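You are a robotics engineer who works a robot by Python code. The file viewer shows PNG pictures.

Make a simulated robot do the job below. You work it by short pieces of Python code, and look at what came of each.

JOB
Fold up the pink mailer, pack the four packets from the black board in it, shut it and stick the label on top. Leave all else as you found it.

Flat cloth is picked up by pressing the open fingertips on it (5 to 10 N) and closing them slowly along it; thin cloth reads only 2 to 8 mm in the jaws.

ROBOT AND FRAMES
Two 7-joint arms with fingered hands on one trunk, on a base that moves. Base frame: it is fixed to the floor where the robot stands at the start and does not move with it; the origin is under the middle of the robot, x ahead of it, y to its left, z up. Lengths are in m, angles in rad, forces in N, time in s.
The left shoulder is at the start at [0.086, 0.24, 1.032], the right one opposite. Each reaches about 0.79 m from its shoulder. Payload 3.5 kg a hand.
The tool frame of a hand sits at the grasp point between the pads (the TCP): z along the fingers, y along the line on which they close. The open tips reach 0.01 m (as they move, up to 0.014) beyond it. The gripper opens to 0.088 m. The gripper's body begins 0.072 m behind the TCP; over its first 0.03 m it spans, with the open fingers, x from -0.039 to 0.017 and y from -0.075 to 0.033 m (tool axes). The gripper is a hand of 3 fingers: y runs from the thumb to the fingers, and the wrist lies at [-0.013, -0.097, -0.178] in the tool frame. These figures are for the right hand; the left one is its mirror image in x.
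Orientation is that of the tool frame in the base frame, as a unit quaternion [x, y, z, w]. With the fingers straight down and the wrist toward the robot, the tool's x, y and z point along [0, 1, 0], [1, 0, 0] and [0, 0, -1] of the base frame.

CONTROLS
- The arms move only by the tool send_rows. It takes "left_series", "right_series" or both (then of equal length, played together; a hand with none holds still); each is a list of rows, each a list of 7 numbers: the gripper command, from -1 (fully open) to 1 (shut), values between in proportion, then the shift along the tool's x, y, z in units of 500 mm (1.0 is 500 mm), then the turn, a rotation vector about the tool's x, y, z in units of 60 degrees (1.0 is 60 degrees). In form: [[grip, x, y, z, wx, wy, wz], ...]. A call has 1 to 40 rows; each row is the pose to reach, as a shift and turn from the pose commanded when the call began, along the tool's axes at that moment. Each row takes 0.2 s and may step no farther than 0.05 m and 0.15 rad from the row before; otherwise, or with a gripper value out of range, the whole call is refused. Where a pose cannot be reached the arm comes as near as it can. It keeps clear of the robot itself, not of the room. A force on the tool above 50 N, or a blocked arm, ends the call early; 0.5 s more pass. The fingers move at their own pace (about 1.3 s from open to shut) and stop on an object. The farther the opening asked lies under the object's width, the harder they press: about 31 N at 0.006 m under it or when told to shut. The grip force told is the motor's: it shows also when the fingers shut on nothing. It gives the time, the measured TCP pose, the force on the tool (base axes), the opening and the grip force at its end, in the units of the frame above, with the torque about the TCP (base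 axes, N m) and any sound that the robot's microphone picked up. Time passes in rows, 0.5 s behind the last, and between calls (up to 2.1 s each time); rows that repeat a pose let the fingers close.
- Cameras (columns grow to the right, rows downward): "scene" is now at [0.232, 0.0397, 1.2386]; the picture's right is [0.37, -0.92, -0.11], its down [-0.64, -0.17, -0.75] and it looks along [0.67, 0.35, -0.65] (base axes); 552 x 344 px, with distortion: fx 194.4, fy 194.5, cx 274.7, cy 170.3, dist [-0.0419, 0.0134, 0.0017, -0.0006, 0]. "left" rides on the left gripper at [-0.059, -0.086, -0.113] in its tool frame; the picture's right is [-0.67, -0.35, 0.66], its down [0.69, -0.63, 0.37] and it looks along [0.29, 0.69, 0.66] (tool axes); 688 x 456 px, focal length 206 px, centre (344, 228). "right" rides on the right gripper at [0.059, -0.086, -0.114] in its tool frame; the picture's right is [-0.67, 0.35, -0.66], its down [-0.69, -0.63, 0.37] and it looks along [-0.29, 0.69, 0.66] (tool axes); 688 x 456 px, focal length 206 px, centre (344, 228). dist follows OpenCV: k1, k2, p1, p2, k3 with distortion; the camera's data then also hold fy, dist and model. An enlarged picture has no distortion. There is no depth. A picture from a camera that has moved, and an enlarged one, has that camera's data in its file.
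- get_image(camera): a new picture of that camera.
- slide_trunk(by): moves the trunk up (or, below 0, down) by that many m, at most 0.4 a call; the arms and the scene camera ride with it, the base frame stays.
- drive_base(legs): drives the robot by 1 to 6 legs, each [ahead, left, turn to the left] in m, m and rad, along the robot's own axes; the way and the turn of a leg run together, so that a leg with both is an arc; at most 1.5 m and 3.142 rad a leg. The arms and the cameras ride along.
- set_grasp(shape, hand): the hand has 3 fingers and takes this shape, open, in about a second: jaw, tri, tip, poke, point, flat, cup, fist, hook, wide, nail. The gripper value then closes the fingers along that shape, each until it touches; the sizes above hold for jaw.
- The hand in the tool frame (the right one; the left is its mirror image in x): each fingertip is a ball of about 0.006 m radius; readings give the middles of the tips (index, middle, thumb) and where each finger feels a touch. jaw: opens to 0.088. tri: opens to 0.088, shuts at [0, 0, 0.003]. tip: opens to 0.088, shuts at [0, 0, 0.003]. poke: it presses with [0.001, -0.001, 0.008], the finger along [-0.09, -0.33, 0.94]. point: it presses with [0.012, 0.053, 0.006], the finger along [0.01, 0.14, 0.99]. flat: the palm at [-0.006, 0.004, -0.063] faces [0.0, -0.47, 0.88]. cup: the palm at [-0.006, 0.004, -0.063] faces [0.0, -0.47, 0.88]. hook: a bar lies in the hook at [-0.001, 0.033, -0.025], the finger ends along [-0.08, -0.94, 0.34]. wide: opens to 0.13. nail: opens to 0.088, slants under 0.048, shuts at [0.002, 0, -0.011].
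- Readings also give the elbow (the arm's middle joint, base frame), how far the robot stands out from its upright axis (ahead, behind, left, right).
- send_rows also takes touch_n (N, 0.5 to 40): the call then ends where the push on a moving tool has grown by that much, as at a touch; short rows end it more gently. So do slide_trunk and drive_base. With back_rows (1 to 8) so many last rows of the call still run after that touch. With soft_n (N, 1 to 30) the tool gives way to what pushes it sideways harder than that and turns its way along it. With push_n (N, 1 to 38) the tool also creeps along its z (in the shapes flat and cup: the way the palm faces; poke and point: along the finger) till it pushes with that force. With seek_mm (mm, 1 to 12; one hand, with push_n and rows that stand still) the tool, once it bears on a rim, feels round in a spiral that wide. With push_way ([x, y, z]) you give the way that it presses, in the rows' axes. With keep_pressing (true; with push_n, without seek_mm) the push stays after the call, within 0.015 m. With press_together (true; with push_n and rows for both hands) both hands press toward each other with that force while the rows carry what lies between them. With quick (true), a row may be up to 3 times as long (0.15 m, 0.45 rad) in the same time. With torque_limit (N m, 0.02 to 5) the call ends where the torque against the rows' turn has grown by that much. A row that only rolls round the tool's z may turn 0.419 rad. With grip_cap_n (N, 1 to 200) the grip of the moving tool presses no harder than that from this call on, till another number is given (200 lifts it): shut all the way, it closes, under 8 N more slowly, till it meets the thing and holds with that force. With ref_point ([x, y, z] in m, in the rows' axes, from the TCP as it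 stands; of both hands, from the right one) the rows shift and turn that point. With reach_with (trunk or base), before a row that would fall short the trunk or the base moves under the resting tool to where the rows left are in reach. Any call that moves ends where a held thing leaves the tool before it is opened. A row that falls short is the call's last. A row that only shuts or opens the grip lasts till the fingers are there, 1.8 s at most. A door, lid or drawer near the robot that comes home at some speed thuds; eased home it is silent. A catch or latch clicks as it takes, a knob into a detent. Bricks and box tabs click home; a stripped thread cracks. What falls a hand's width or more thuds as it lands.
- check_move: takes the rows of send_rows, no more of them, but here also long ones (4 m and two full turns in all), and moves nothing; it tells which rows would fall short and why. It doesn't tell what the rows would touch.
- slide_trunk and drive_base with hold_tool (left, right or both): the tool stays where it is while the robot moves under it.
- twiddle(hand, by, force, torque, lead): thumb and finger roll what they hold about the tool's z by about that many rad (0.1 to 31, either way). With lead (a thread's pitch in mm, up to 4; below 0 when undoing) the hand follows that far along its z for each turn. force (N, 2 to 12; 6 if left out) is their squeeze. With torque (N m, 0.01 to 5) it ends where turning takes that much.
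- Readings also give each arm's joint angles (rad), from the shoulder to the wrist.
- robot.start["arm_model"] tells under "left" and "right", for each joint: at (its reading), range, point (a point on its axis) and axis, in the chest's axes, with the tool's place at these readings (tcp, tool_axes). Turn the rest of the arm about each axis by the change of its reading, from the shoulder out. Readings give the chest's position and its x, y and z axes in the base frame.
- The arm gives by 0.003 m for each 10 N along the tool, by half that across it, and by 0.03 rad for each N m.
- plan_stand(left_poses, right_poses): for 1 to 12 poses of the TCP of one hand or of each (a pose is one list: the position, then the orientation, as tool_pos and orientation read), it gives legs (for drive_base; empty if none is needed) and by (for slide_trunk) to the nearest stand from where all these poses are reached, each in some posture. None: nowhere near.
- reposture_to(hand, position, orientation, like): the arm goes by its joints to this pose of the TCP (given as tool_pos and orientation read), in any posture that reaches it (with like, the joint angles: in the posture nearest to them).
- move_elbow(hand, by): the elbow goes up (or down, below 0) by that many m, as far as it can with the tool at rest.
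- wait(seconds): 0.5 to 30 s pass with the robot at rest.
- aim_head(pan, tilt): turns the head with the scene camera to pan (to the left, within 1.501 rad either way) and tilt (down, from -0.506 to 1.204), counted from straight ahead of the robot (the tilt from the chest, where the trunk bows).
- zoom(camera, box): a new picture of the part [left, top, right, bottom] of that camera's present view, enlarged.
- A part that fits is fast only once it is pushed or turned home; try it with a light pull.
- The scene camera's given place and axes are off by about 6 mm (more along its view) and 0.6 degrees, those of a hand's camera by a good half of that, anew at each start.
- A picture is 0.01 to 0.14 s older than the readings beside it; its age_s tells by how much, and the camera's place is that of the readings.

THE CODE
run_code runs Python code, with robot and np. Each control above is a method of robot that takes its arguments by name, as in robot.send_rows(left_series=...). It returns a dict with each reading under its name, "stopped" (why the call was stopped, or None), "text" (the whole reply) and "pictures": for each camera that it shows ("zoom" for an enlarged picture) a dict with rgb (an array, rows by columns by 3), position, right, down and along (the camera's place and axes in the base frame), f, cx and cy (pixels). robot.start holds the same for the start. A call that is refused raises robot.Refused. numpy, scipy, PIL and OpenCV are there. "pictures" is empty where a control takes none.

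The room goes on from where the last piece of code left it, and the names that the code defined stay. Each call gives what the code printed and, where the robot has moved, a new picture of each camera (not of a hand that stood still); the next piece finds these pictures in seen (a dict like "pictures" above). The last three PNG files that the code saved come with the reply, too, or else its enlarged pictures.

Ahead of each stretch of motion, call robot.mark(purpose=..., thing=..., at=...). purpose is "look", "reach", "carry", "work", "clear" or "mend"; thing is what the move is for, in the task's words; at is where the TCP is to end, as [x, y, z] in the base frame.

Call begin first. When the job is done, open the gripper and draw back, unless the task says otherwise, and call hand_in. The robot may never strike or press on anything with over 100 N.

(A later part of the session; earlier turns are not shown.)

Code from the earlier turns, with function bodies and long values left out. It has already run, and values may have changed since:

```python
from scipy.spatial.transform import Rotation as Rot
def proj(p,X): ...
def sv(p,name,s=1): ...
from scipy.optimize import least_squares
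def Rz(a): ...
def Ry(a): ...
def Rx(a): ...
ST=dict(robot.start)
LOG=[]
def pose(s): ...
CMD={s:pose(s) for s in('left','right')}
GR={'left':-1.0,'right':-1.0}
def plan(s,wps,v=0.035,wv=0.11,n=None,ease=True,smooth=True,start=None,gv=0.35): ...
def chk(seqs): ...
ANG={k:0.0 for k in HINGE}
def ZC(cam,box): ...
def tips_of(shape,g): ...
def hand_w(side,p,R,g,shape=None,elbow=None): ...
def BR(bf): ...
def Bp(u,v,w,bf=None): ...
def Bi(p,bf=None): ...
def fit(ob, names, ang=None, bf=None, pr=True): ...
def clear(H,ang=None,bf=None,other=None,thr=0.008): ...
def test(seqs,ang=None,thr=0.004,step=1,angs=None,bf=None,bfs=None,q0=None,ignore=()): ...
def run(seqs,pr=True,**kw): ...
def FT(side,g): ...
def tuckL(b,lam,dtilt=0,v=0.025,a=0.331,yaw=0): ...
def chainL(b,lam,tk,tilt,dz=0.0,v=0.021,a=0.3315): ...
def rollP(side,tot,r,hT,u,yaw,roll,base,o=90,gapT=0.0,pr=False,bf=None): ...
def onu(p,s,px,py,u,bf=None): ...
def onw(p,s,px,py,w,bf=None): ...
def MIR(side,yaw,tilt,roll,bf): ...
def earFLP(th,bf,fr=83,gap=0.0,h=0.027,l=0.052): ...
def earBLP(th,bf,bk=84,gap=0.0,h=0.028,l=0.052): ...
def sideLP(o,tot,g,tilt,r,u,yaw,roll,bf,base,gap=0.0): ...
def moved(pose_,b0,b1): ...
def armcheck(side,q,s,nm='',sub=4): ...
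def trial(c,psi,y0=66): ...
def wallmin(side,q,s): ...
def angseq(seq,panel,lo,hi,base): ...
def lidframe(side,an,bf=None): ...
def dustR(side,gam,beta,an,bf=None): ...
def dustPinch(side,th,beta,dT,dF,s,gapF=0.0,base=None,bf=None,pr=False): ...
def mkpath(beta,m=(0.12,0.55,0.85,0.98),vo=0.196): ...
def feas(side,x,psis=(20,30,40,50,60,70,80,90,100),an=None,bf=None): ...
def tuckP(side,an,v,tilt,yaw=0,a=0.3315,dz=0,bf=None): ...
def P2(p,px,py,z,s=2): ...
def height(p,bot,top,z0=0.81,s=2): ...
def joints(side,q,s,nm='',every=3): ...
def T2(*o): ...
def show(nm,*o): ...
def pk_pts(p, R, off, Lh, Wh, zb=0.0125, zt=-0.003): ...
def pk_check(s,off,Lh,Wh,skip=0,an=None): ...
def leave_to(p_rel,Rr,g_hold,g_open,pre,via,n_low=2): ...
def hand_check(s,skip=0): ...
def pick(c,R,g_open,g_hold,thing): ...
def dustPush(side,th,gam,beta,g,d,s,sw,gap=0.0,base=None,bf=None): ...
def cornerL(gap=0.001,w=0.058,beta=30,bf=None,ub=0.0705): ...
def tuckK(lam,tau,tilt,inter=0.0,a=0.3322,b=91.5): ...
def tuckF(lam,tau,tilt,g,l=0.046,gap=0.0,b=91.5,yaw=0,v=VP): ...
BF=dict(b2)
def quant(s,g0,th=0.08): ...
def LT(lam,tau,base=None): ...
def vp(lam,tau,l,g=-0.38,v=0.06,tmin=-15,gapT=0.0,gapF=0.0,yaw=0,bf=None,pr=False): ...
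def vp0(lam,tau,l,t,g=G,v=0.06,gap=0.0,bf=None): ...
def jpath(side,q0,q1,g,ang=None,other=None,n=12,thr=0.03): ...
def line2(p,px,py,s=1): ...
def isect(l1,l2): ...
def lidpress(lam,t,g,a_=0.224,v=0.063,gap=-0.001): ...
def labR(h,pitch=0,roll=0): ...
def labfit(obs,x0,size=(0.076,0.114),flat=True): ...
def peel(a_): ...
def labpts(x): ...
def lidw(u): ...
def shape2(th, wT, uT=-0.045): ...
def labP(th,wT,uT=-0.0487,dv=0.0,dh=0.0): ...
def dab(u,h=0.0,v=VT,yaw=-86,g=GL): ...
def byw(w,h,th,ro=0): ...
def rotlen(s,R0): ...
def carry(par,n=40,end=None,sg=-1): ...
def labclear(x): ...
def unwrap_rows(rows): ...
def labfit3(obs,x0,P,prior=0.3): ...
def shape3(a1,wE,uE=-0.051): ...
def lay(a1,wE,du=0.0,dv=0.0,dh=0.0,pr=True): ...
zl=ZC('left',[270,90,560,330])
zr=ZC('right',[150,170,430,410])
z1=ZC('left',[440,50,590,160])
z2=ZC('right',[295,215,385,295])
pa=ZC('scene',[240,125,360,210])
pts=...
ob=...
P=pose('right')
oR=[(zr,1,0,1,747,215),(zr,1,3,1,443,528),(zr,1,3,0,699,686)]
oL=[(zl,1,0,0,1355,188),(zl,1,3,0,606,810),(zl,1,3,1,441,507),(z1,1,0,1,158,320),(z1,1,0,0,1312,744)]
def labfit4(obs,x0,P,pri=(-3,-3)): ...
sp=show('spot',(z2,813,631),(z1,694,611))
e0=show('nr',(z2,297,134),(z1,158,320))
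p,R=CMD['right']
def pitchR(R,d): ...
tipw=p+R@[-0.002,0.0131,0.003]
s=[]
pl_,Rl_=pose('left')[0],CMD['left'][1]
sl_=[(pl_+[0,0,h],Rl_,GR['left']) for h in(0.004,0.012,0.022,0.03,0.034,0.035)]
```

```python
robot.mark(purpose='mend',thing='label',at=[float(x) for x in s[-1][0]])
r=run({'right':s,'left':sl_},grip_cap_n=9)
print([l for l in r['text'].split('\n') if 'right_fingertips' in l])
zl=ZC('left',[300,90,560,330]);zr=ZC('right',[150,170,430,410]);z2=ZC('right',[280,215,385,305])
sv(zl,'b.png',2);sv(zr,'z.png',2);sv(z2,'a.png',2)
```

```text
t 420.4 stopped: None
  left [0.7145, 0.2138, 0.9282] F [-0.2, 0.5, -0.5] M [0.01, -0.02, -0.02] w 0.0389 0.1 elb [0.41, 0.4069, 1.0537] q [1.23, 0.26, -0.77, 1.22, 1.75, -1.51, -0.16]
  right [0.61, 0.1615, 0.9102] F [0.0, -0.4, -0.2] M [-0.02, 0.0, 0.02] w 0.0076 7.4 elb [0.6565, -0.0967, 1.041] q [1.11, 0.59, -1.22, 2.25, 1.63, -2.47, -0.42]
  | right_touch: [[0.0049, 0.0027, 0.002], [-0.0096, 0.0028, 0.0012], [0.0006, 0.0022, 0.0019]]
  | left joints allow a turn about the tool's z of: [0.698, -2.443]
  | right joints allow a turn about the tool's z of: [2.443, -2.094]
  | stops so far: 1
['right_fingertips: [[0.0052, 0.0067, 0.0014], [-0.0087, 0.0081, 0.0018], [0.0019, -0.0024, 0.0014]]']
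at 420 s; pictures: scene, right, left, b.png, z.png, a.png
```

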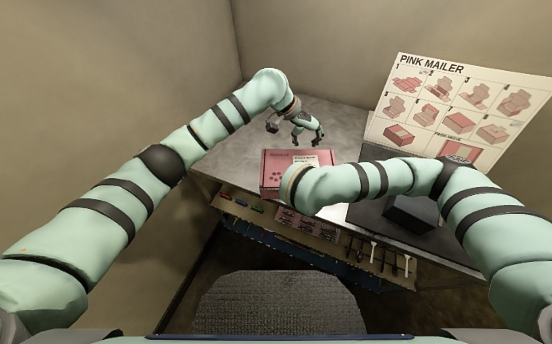

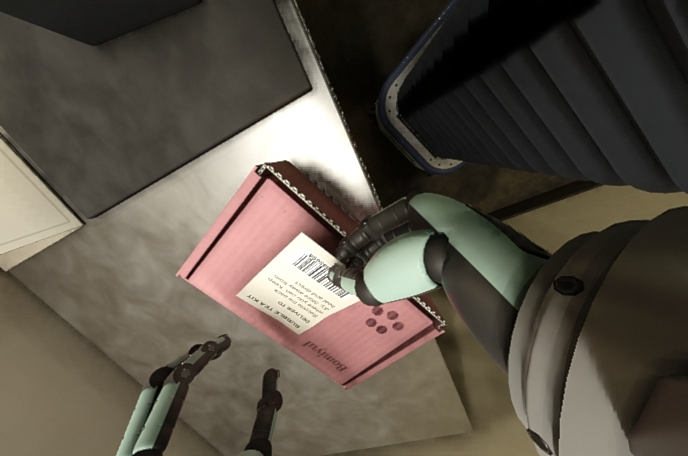

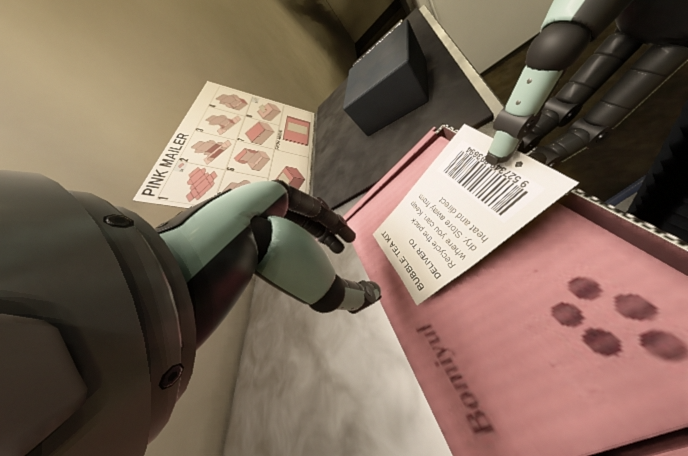

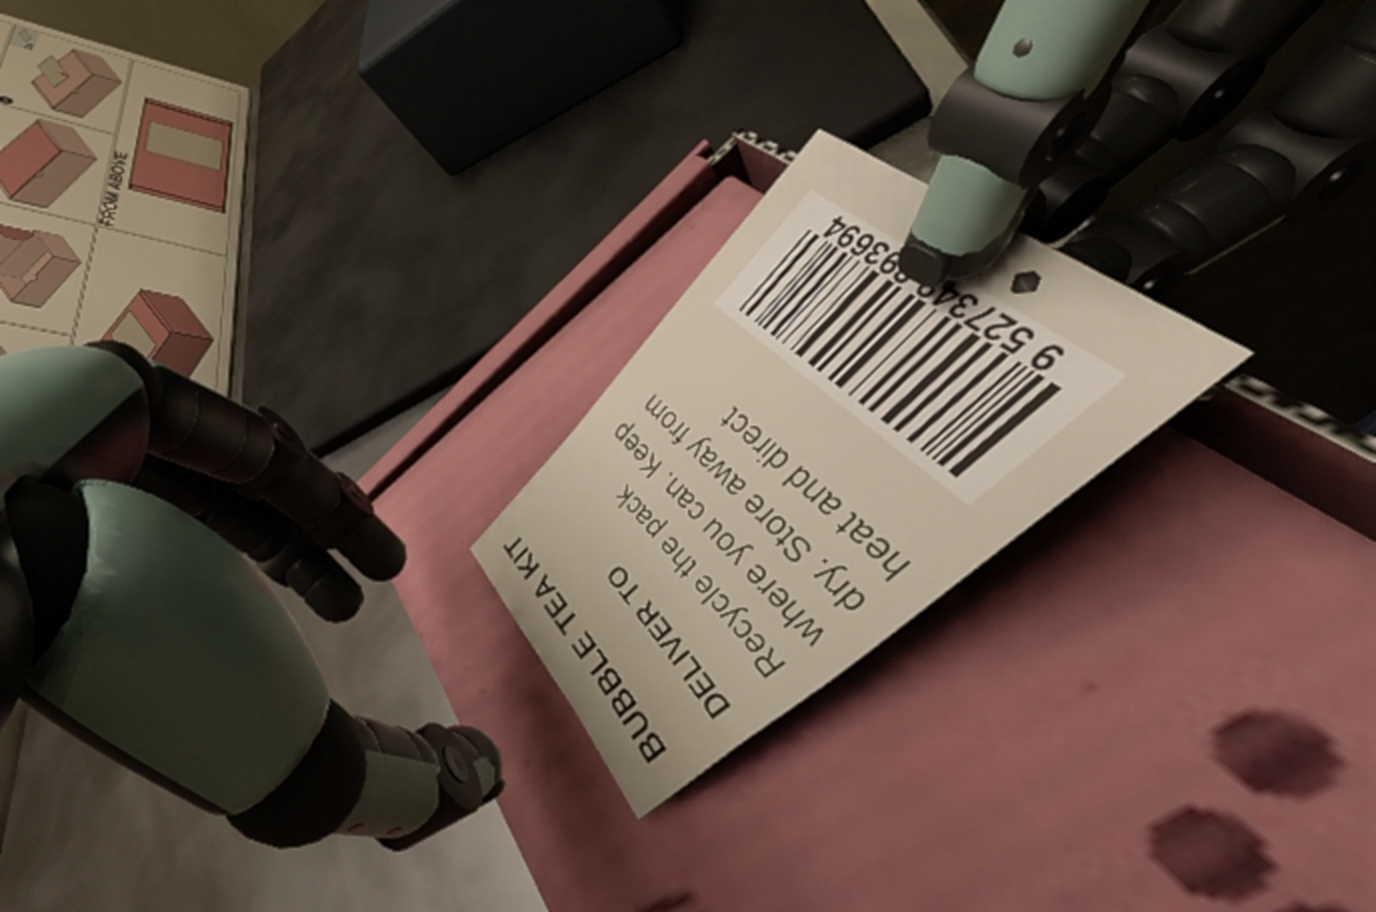

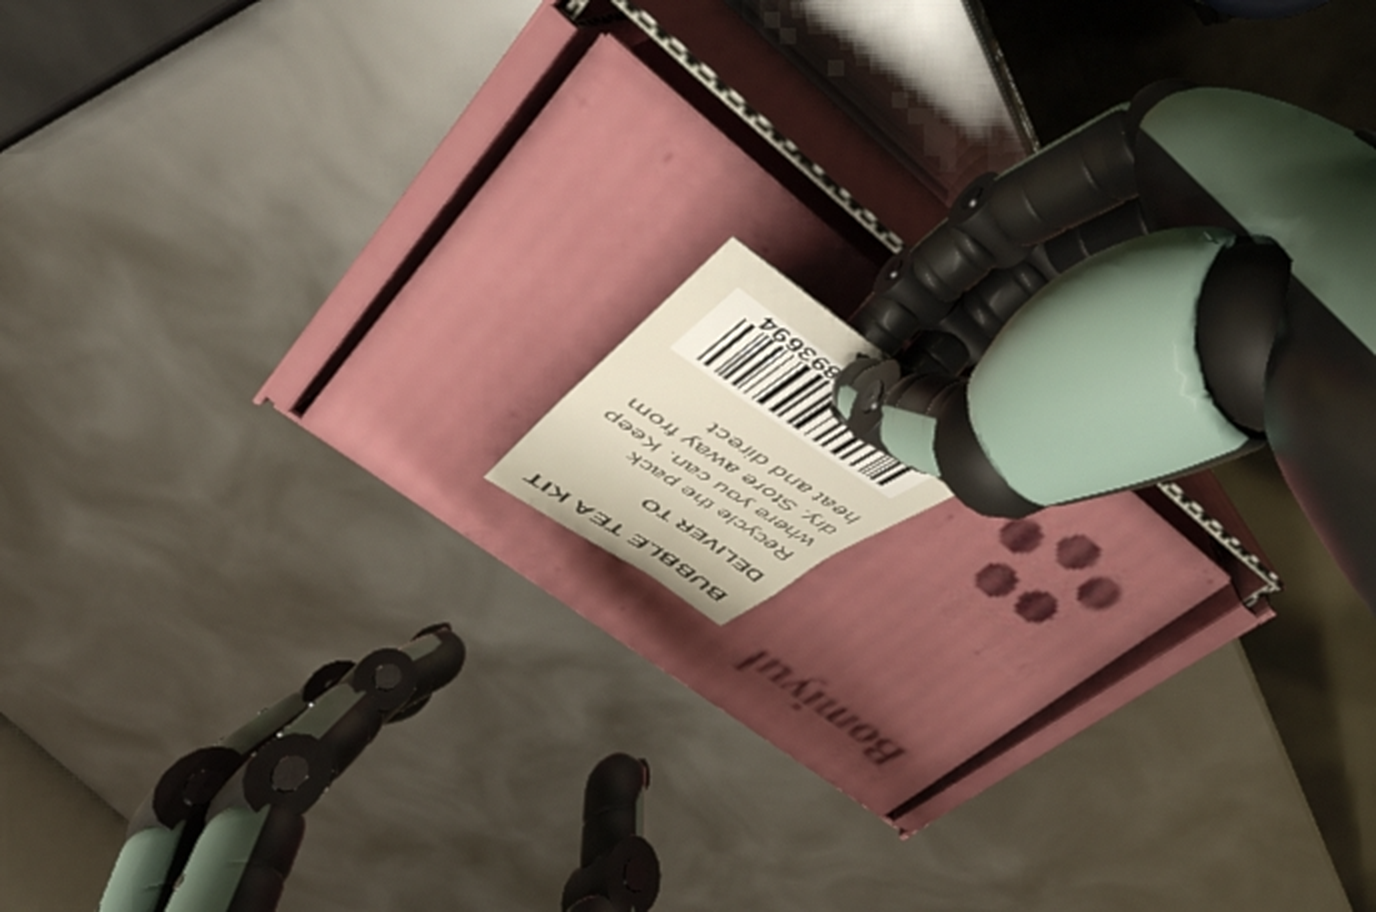

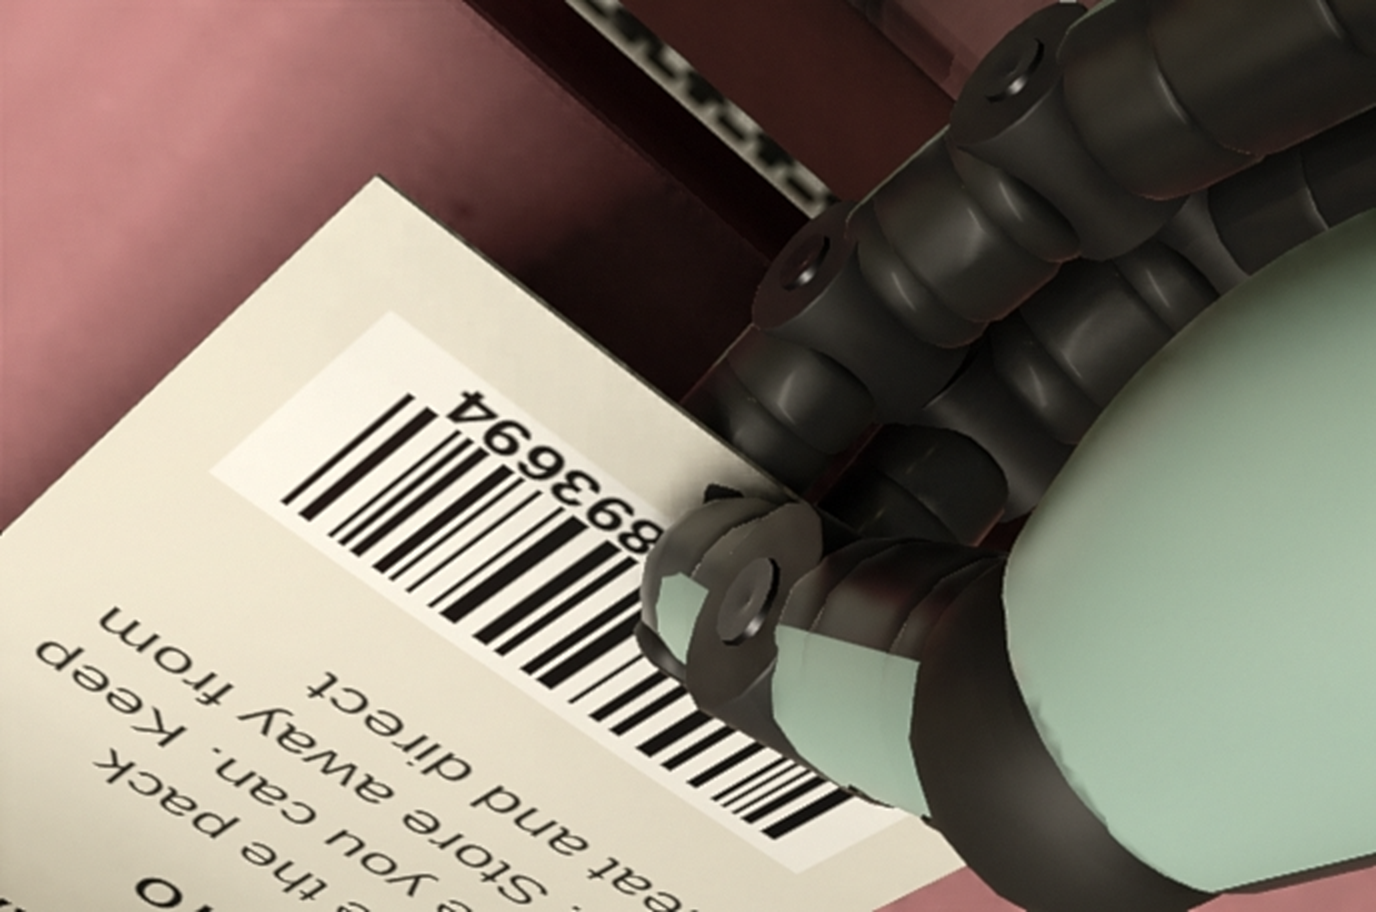

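```python
P=pose('right');pa=ZC('scene',[250,130,350,200]);sv(pa,'a.png',2)
oR=[(zr,1,0,1,733,237),(zr,1,3,1,485,476),(zr,1,3,0,722,625)]
oL=[(zl,1,0,0,1253,353),(zl,1,3,0,639,819),(zl,1,3,1,469,549),(zl,1,0,1,819,129)]
for o in(oL,oR+oL):
    x_=labfit4(o,np.r_[0,0.002,-0.004,-4,-10,0,-3,-3],P);L=Bi(labpts(x_)@P[1].T+P[0]);print(L.round(4).tolist())
for nm,o in[('fl',[(zr,722,625),(zl,639,819)]),('fr',[(zr,485,476),(zl,469,549)]),('nr',[(zr,733,237),(zl,819,129)]),('lidFR',[(zr,606,33),(zl,727,177)]),('lidBR',[(zr,301,417),(zl,369,503)])]: print(Bi(show(nm,*o)).round(4))
for k,(q,z_) in {'lidBR':((301,417),.8807),'lidFR':((606,33),.8767),'lidFL':((1231,578),.8767),'lidBL':((888,820),.8807),'fl':((722,625),.8805)}.items(): print(k,Bi(P2(zr,*q,z_)).round(4))
```

```text
[-0.0006  0.0021 -0.0017 -4.1322 -9.201  -3.5431 -2.8157 -2.8157] [0.2 0.3 0.2 0.1 0. ]
[[[-0.0693, 0.0193, 0.1059], [-0.0694, -0.0564, 0.1122]], [[-0.033, 0.0183, 0.0949], [-0.033, -0.0574, 0.1012]], [[0.0039, 0.0175, 0.0857], [0.0038, -0.0582, 0.092]], [[0.0412, 0.0169, 0.0783], [0.0411, -0.0589, 0.0846]]]
[-0.0005  0.0028 -0.0017 -4.418  -5.2223 -2.5892 -7.3682 -7.3682] [1.  0.8 1.3 0.8 0.8 0.7 1.1 0.6]
[[[-0.0698, 0.0192, 0.106], [-0.0697, -0.0567, 0.1108]], [[-0.0343, 0.0184, 0.0925], [-0.0342, -0.0575, 0.0973]], [[0.0027, 0.0178, 0.0836], [0.0028, -0.058, 0.0885]], [[0.0405, 0.0176, 0.0796], [0.0406, -0.0582, 0.0845]]]
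fl [0.6884 0.243  0.8806] [0.0008, 0.0008]
[0.0398 0.0179 0.0806]
fr [0.7237 0.1756 0.8843] [0.0006, 0.0006]
[ 0.0408 -0.0582  0.0843]
nr [0.6241 0.1266 0.9111] [0.0007, 0.0007]
[-0.0702 -0.0568  0.1111]
lidFR [0.6465 0.0863 0.8743] [0.0009, 0.0009]
[-0.0685 -0.1029  0.0743]
lidBR [0.7633 0.1468 0.881 ] [0.0003, 0.0003]
[ 0.063  -0.1018  0.081 ]
lidBR [ 0.0637 -0.1021  0.0807]
lidFR [-0.0702 -0.1018  0.0767]
lidFL [-0.0713  0.1018  0.0767]
lidBL [0.0645 0.106  0.0807]
fl [0.039  0.0182 0.0805]
at 420 s; pictures: a.png
```

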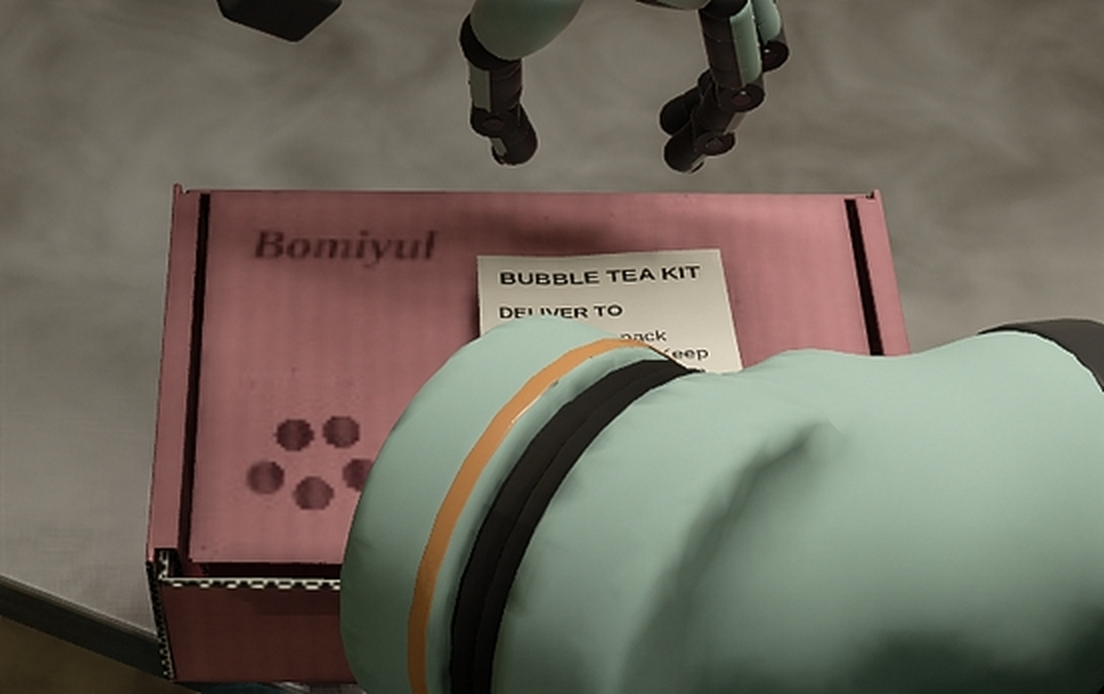

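```python
RLt=Ry(-4.25)@Rx(9.0)@Rz(-2.8);pLt=np.array([-0.0005,0.0026,-0.0017]);LC=np.array([-0.003,0.0005])
Rn=BR(BF).T@P[1]@RLt;print('now: edge dir',Rn[:,0].round(3),'long',Rn[:,2].round(3),Bi(P[0]+P[1]@pLt).round(4))
LY=[lay(10,0.122,du=-0.009),lay(9,0.130,du=-0.002),lay(10,0.1265,du=-0.001),lay(16,0.1175),lay(24,0.1085),lay(30,0.103),lay(34,0.1005)]
s=plan('right',LY,v=0.006,wv=0.045,ease=False)
def dab2(u,h=0.0,v=-0.02,yaw=-122): return dab(u,h,v,yaw,GR['left'])
T3=tips_of('jaw',GR['left'])*[-1,1,1];x=dab2(0.016);print(Bi(x[0]+T3@x[1].T).round(4))
sl_=[(p,R,GR['left']) for p,R,g in plan('left',[dab2(0.035,0.045,yaw=-104),dab2(0.016,0.02)],n=len(s))]
Q=test({'right':s,'left':sl_},ang=ANG,thr=0.02);armcheck('left',np.array(ST['left_joint angles']),sl_+[x]);joints('right',ST['right_joint angles'],s)
dm=[]
for xr_,xl_ in zip(s,sl_):
    n,Pl,rl=hand_w('left',*xl_);dm.append(round(float((Bi(Pl)[:,2]-rl).min()),3))
print(dm);r=chk({'right':s,'left':sl_})
```

```text
now: edge dir [-0.003 -0.998  0.07 ] long [ 0.956 -0.023 -0.293] [-0.0696 -0.0187  0.1086]
10 0.122 [10.  25.5 28.9] h [np.float64(0.0376), np.float64(0.0202), np.float64(0.0008)] uE -0.06 tcp [-0.0576 -0.0209  0.1239] {}
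9 0.13 [ 9.  25.9 30. ] h [np.float64(0.046), np.float64(0.0283), np.float64(0.0083)] uE -0.0526 tcp [-0.0502 -0.0209  0.1319] {}
10 0.1265 [10.  26.8 30.9] h [np.float64(0.0418), np.float64(0.0236), np.float64(0.0032)] uE -0.051 tcp [-0.0485 -0.0209  0.1284] {}
16 0.1175 [16.  21.2 19.3] h [np.float64(0.029), np.float64(0.0142), np.float64(0.0006)] uE -0.0538 tcp [-0.0512 -0.0209  0.1191] {}
24 0.1085 [24.  14.2  4.5] h [np.float64(0.0151), np.float64(0.0047), np.float64(0.0006)] uE -0.0554 tcp [-0.0526 -0.0209  0.1097] {}
30 0.103 [30.   6.6 -1.7] h [np.float64(0.0061), np.float64(0.0006), np.float64(0.0006)] uE -0.0546 tcp [-0.0517 -0.0209  0.1039] {}
34 0.1005 [34.  -0.5 -1.7] h [np.float64(0.0014), np.float64(0.0006), np.float64(0.0006)] uE -0.0535 tcp [-0.0505 -0.0209  0.1012] {}
[[-0.0011 -0.0379  0.086 ]
 [ 0.0105 -0.0457  0.0855]
 [ 0.0294  0.0014  0.0864]]
near: {'r:index2-front': (11, 14), 'r:middle2-front': (10, 14), 'r:index1-front': (13, 14), 'r:middle1-front': (13, 13), 'r:index2-lid': (15, 14), 'r:middle2-lid': (14, 14), 'r:index2-tuck': (17, 14), 'r:middle2-tuck': (16, 14)}
  right n 15 end q [ 1.08  0.62 -1.04  2.08  1.83 -2.28 -0.72] elbow [ 0.66 -0.11  1.04] limit margin 0.21 j 4 max dq 0.06 elb zmin 1.03
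  left n 15 end q [ 1.28  0.15 -0.76  0.98  2.1  -1.85 -0.66] elbow [0.43 0.38 1.06] limit margin 0.55 j 2 max dq 0.04 elb zmin 1.05
    [ 1.26  0.12 -0.75  0.91  2.06 -1.83 -0.74] elb [0.43 0.37 1.06] margin 0.52 2 wall (np.float64(0.166), 'forearm', 0) table 0.186 dq 0.05
 n 15 end [ 1.08  0.62 -1.04  2.07  1.82 -2.27 -0.73] elb [ 0.66 -0.11  1.04] margin 0.22 j 4 dq 0.06 {'dispenser': 77, 'board': 137, 'card': 221}
[0.117, 0.12, 0.122, 0.124, 0.125, 0.125, 0.125, 0.125, 0.123, 0.12, 0.117, 0.112, 0.107, 0.102, 0.1]
check: 15 every row is in reach
left fingertips at the last pose, as now bent (base frame): [[0.676, 0.176, 0.908], [0.69, 0.174, 0.908], [0.685, 0.224, 0.909]]
right fingertips at the last pose, as now bent (base frame): [[0.625, 0.161, 0.894], [0.619, 0.173, 0.893], [0.629, 0.167, 0.902]]
at 420 s; pictures: scene
```

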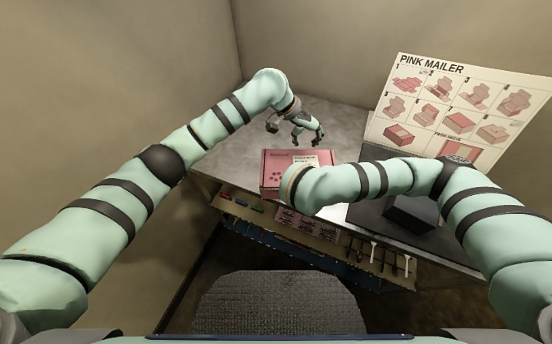

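```python
sh=plan('right',LY[:2],v=0.006,wv=0.045,ease=False)
slh=[(p,R,GR['left']) for p,R,g in plan('left',[dab2(0.038,0.048,yaw=-104)],n=len(sh),ease=False)]
robot.mark(purpose='mend',thing='label',at=[float(x) for x in LY[-1][0]])
r=run({'right':sh,'left':slh},touch_n=4)
pa=ZC('scene',[250,130,350,200]);zl=ZC('left',[300,90,560,330]);zr=ZC('right',[150,150,430,390])
sv(pa,'a.png',2);sv(zl,'b.png',2);sv(zr,'z.png',2)
```

```text
t 421.9 stopped: None
  left [0.7033, 0.2079, 0.9394] F [0.3, -0.6, 0.3] M [0.0, 0.03, -0.01] w 0.0389 0.1 elb [0.4223, 0.396, 1.0718] q [1.29, 0.22, -0.74, 1.09, 1.98, -1.7, -0.4]
  right [0.6251, 0.1654, 0.9322] F [-0.4, -0.6, 0.1] M [0.0, 0.01, -0.03] w 0.0048 8.7 elb [0.6528, -0.1121, 1.0346] q [1.06, 0.62, -1.18, 2.31, 1.44, -2.43, -0.48]
  | right_touch: [[0.0052, 0.002, 0.0016], [-0.0091, 0.002, 0.0019], [0.0012, 0.0011, 0.0025]]
  | left joints allow a turn about the tool's z of: [0.524, -2.443]
  | right joints allow a turn about the tool's z of: [2.443, -1.92]
  | stops so far: 1
at 422 s; pictures: scene, right, left, a.png, b.png, z.png
```

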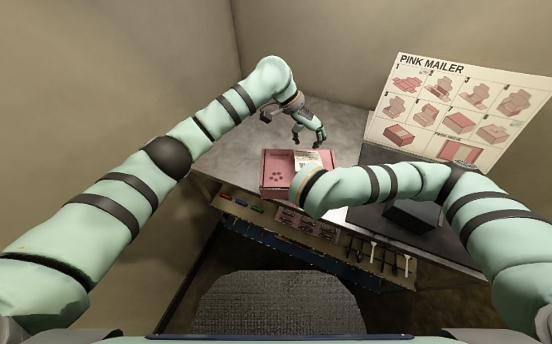

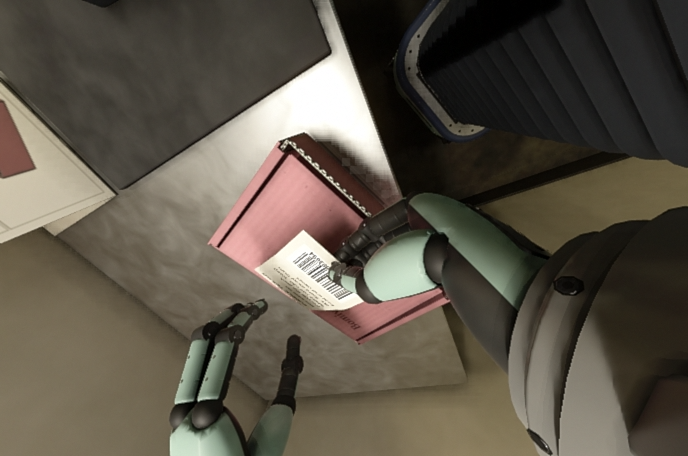

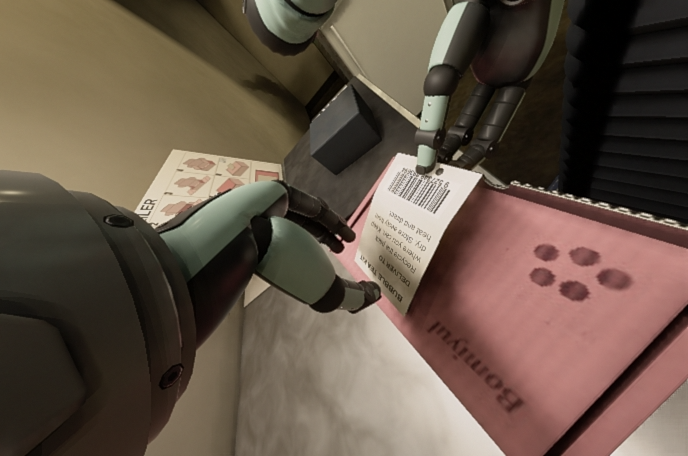

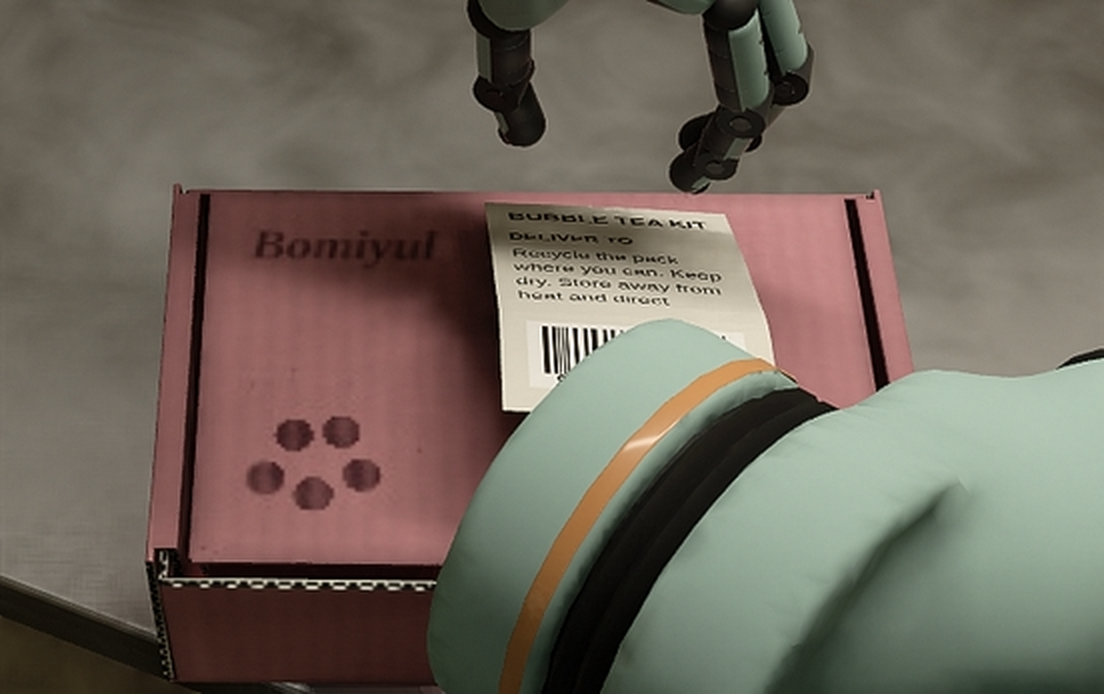

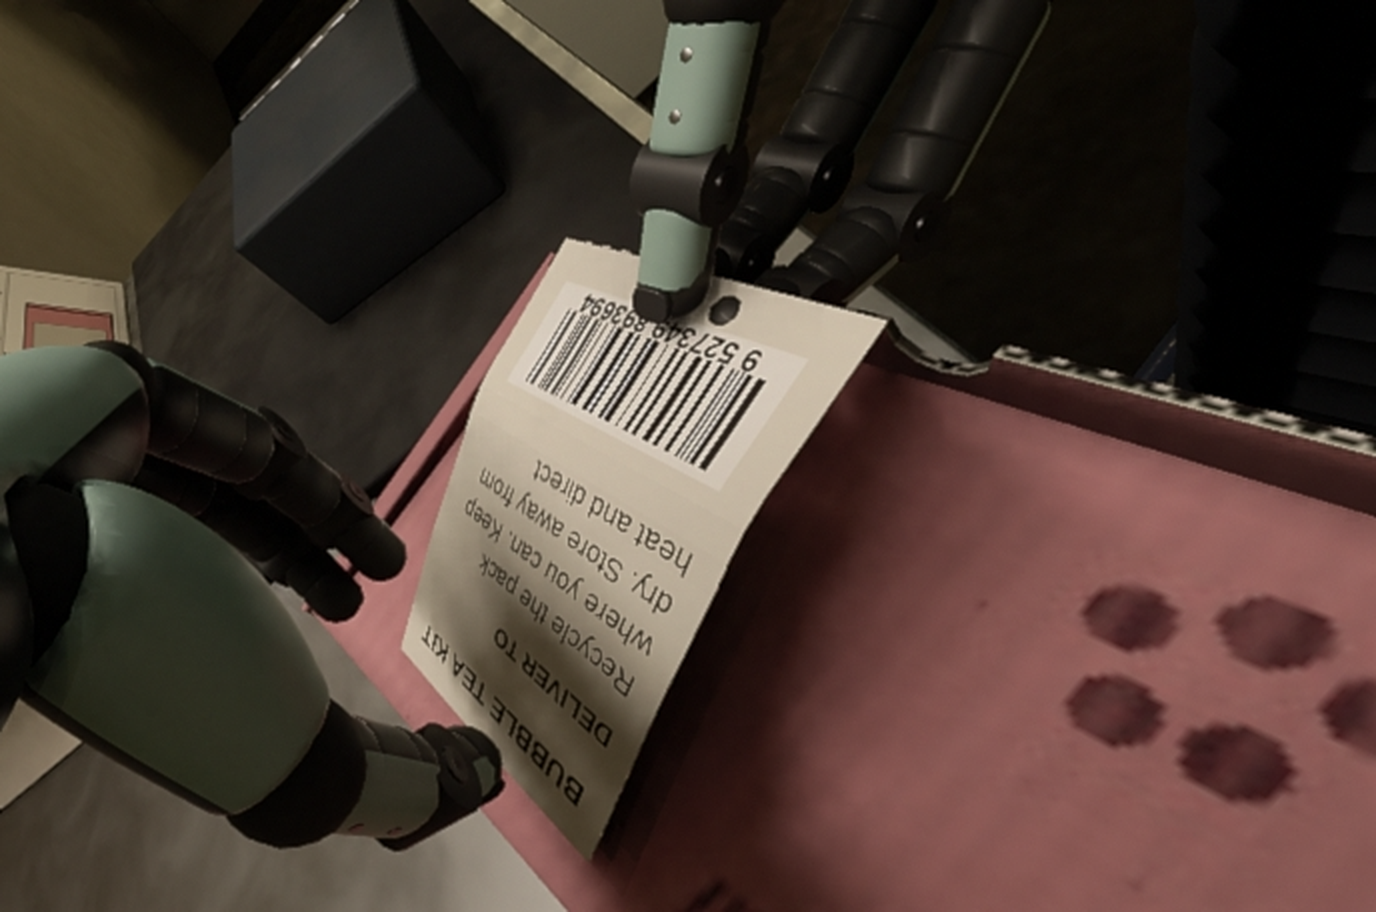

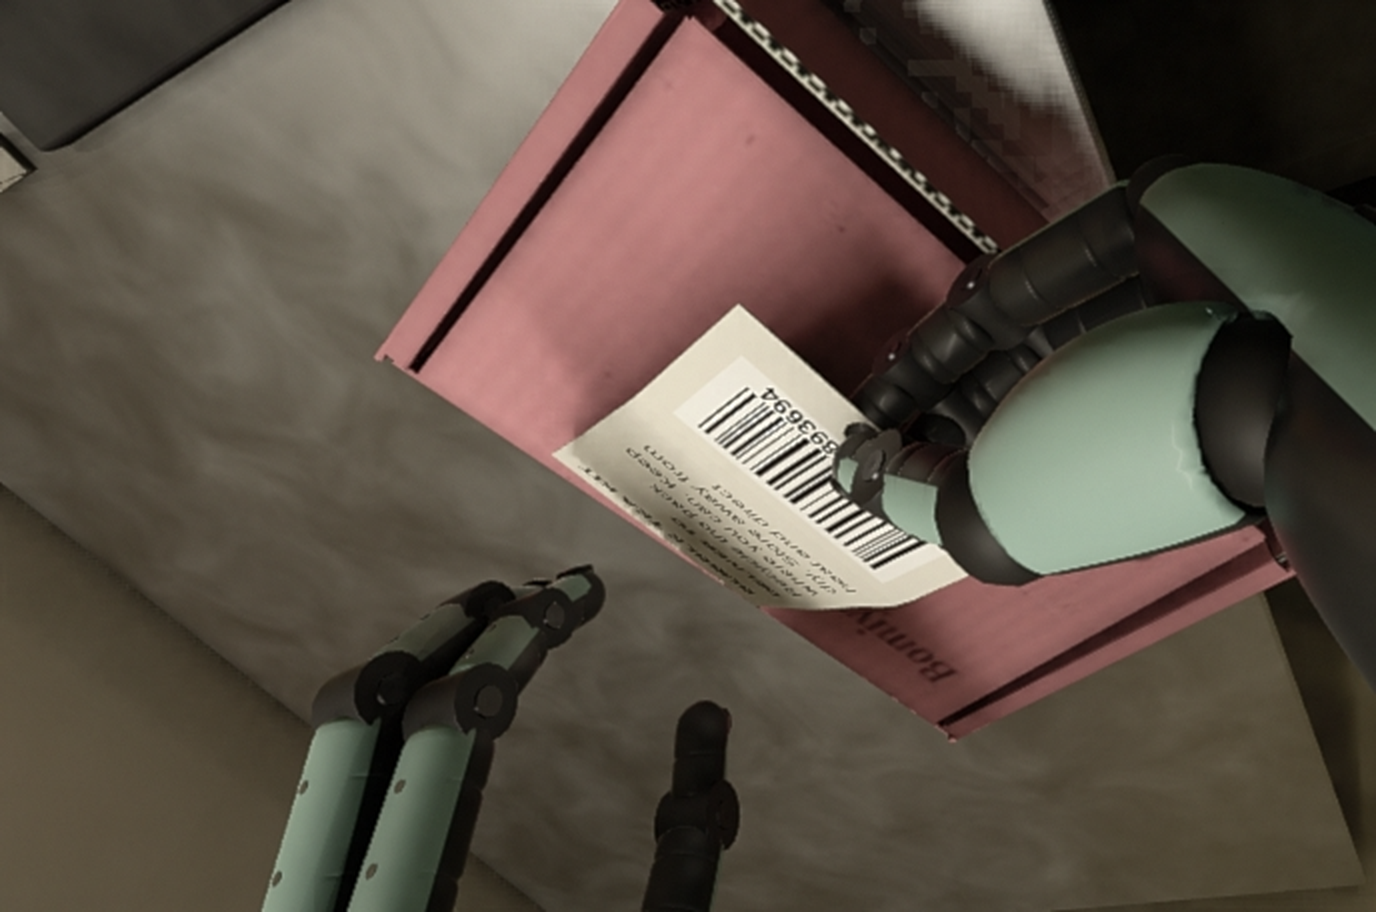

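```python
P=pose('right')
oS=[(pa,1,3,0,485,203),(pa,1,3,1,724,213),(pa,1,0,0,503,410)]
oR=[(zr,1,0,1,739,304),(zr,1,3,1,553,454),(zr,1,3,0,760,606)]
oL=[(zl,1,0,0,889,320),(zl,1,0,1,566,238),(zl,1,3,0,592,858),(zl,1,3,1,401,649)]
for o in(oL,oR+oL,oS+oR+oL):
    x_=labfit4(o,np.r_[0,0.002,-0.004,-4,-9,0,18,3],P,pri=(18,3));L=Bi(labpts(x_)@P[1].T+P[0]);print('    ',L[0].mean(0).round(4),L[3].mean(0).round(4),'heading',np.degrees(np.arctan2(*(L[3].mean(0)-L[0].mean(0))[[1,0]])).round(2), 'edge',np.degrees(np.arctan2((L[3,1]-L[3,0])[0],-(L[3,1]-L[3,0])[1])).round(2),'dz R-L',(L[3,1]-L[3,0])[2].round(4))
for nm,o in[('fl',[(zr,760,606),(zl,592,858),(pa,485,203)]),('fr',[(zr,553,454),(zl,401,649),(pa,724,213)]),('nr',[(zr,739,304),(zl,566,238)]),('nl',[(pa,503,410),(zl,889,320)]),('lidBR',[(zr,414,373),(pa,845,199)])]: print(Bi(show(nm,*o)).round(4))
for k,(q,z_) in {'lidBR':((414,373),.8807),'lidFR':((692,16),.8767),'lidBL':((939,725),.8807)}.items(): print(k,Bi(P2(zr,*q,z_)).round(4))
for k,(q,z_) in {'lidBR':((845,199),.8807),'lidFL':((189,561),.8767),'lidBL':((210,194),.8807)}.items(): print('scene',k,Bi(P2(pa,*q,z_)).round(4))
print(Bi(P[0]).round(4),Bi(CMD['right'][0]).round(4))
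```

```text
[ 0.0034  0.0053 -0.0024 -4.1936 -9.7416 -1.1843 16.4874  2.1074] [0.1 0.2 0.1 0.2 0.2]
     [-0.0559 -0.0257  0.1278] [ 0.0502 -0.0253  0.0896] heading 0.18 edge -0.36 dz R-L -0.002
[  0.0008   0.0022  -0.0023  -3.8447 -17.1317  -0.1166  24.9257   7.8814] [1.3 0.3 0.5 0.9 0.1 1.1 0.8 0.8]
     [-0.0546 -0.0232  0.1308] [ 0.0493 -0.0232  0.0929] heading 0.04 edge -0.86 dz R-L -0.0033
[  0.0005   0.0017  -0.0022  -3.6868 -17.0073  -0.0905  24.831    7.808 ] [0.8 1.5 0.7 1.3 0.3 1.  0.8 0.3 1.3 0.7 0.8]
     [-0.0544 -0.023   0.1312] [ 0.0496 -0.0232  0.0933] heading -0.12 edge -1.01 dz R-L -0.0032
fl [0.6983 0.2443 0.8955] [0.0007, 0.0002, 0.0009]
[0.0492 0.0145 0.0955]
fr [0.733  0.1771 0.8914] [0.0006, 0.0004, 0.0009]
[ 0.0497 -0.061   0.0914]
nr [0.6389 0.1302 0.9292] [0.0005, 0.0005]
[-0.0554 -0.0604  0.1292]
nl [0.6066 0.1984 0.9335] [0.0003, 0.0003]
[-0.0533  0.0151  0.1335]
lidBR [0.767  0.1463 0.8808] [0.0, 0.0]
[ 0.0662 -0.1039  0.0808]
lidBR [ 0.0662 -0.1039  0.0807]
lidFR [-0.0699 -0.1025  0.0767]
lidBL [0.0657 0.1059 0.0807]
scene lidBR [ 0.0663 -0.104   0.0807]
scene lidFL [-0.0695  0.102   0.0767]
scene lidBL [0.0651 0.1024 0.0807]
[-0.0518 -0.0227  0.1322] [-0.0502 -0.0209  0.1319]
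at 422 s; pictures: none, as the robot has not moved
```

```python
RLt=Ry(-3.75)@Rx(11.5)@Rz(-0.1);pLt=np.array([0.0005,0.0017,-0.0022]);LC=np.array([-0.002,0.0005])
Rn=BR(BF).T@P[1]@RLt;print('now: edge dir',Rn[:,0].round(3),'long',Rn[:,2].round(3),Bi(P[0]+P[1]@pLt).round(4))
LY=[lay(10,0.1275,du=0.0002),lay(16,0.1175,du=0.0003),lay(24,0.1085),lay(30,0.103),lay(33,0.101)]
s=plan('right',LY,v=0.004,wv=0.04,ease=False)
sl_=[(p,R,GR['left']) for p,R,g in plan('left',[dab2(0.03,0.042,yaw=-114),dab2(0.017,0.018)],n=len(s))]
Q=test({'right':s,'left':sl_},ang=ANG,thr=0.02);joints('right',ST['right_joint angles'],s)
r=run({'right':s,'left':sl_},touch_n=3)
zl=ZC('left',[280,100,560,360]);zr=ZC('right',[150,170,440,410])
sv(zl,'b.png',2);sv(zr,'z.png',2)
```

```text
now: edge dir [-0.016 -0.999 -0.043] long [ 0.994 -0.012 -0.11 ] [-0.0544 -0.023   0.1312]
10 0.1275 [10.  26.8 30.9] h [np.float64(0.0427), np.float64(0.0246), np.float64(0.0041)] uE -0.0488 tcp [-0.0461 -0.0198  0.1283] {}
16 0.1175 [16.  21.2 19.3] h [np.float64(0.029), np.float64(0.0142), np.float64(0.0005)] uE -0.0525 tcp [-0.0498 -0.0198  0.118 ] {}
24 0.1085 [24.  14.2  4.5] h [np.float64(0.0151), np.float64(0.0047), np.float64(0.0006)] uE -0.0544 tcp [-0.0516 -0.0198  0.1086] {}
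30 0.103 [30.   6.6 -1.7] h [np.float64(0.0061), np.float64(0.0006), np.float64(0.0006)] uE -0.0536 tcp [-0.0508 -0.0198  0.1028] {}
33 0.101 [33.   1.1 -1.7] h [np.float64(0.0024), np.float64(0.0006), np.float64(0.0006)] uE -0.0528 tcp [-0.0501 -0.0198  0.1007] {'middle2-front': 10}
near: {'r:middle1-front': (13, 11), 'r:middle2-front': (10, 11), 'r:index1-front': (13, 12), 'r:index2-front': (11, 12), 'r:index2-lid': (14, 12), 'r:middle2-lid': (13, 12), 'r:middle2-tuck': (16, 12), 'r:index2-tuck': (17, 12), 'l:middle2-lid': (20, 12), 'l:thumb2-lid': (20, 12)}
  right n 13 end q [ 1.1   0.61 -1.05  2.05  1.87 -2.3  -0.74] elbow [ 0.66 -0.1   1.05] limit margin 0.24 j 4 max dq 0.04 elb zmin 1.04
  left n 13 end q [ 1.28  0.14 -0.75  0.96  2.09 -1.86 -0.67] elbow [0.43 0.37 1.06] limit margin 0.54 j 2 max dq 0.02 elb zmin 1.06
 n 13 end [ 1.1   0.61 -1.05  2.04  1.87 -2.3  -0.75] elb [ 0.66 -0.1   1.05] margin 0.25 j 4 dq 0.04 {'dispenser': 86, 'board': 140, 'card': 219}
t 425.0 stopped: None
  left [0.6832, 0.1996, 0.9078] F [0.1, -0.1, 1.0] M [-0.04, -0.04, -0.02] w 0.0389 0.1 elb [0.4302, 0.3762, 1.0625] q [1.28, 0.14, -0.75, 0.97, 2.1, -1.87, -0.65]
  right [0.6259, 0.1687, 0.8991] F [-0.4, -1.0, -1.0] M [-0.01, -0.02, -0.01] w 0.0047 9.3 elb [0.6587, -0.1025, 1.0455] q [1.09, 0.61, -1.04, 2.06, 1.87, -2.31, -0.73]
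  | right_touch: [[0.0049, 0.002, 0.0019], [-0.0089, 0.0015, 0.0019], [0.0011, 0.0023, 0.0019]]
  | left joints allow a turn about the tool's z of: [0.349, -1.047]
  | right joints allow a turn about the tool's z of: [2.443, -3.665]
  | stops so far: 1
at 425 s; pictures: scene, right, left, b.png, z.png
```

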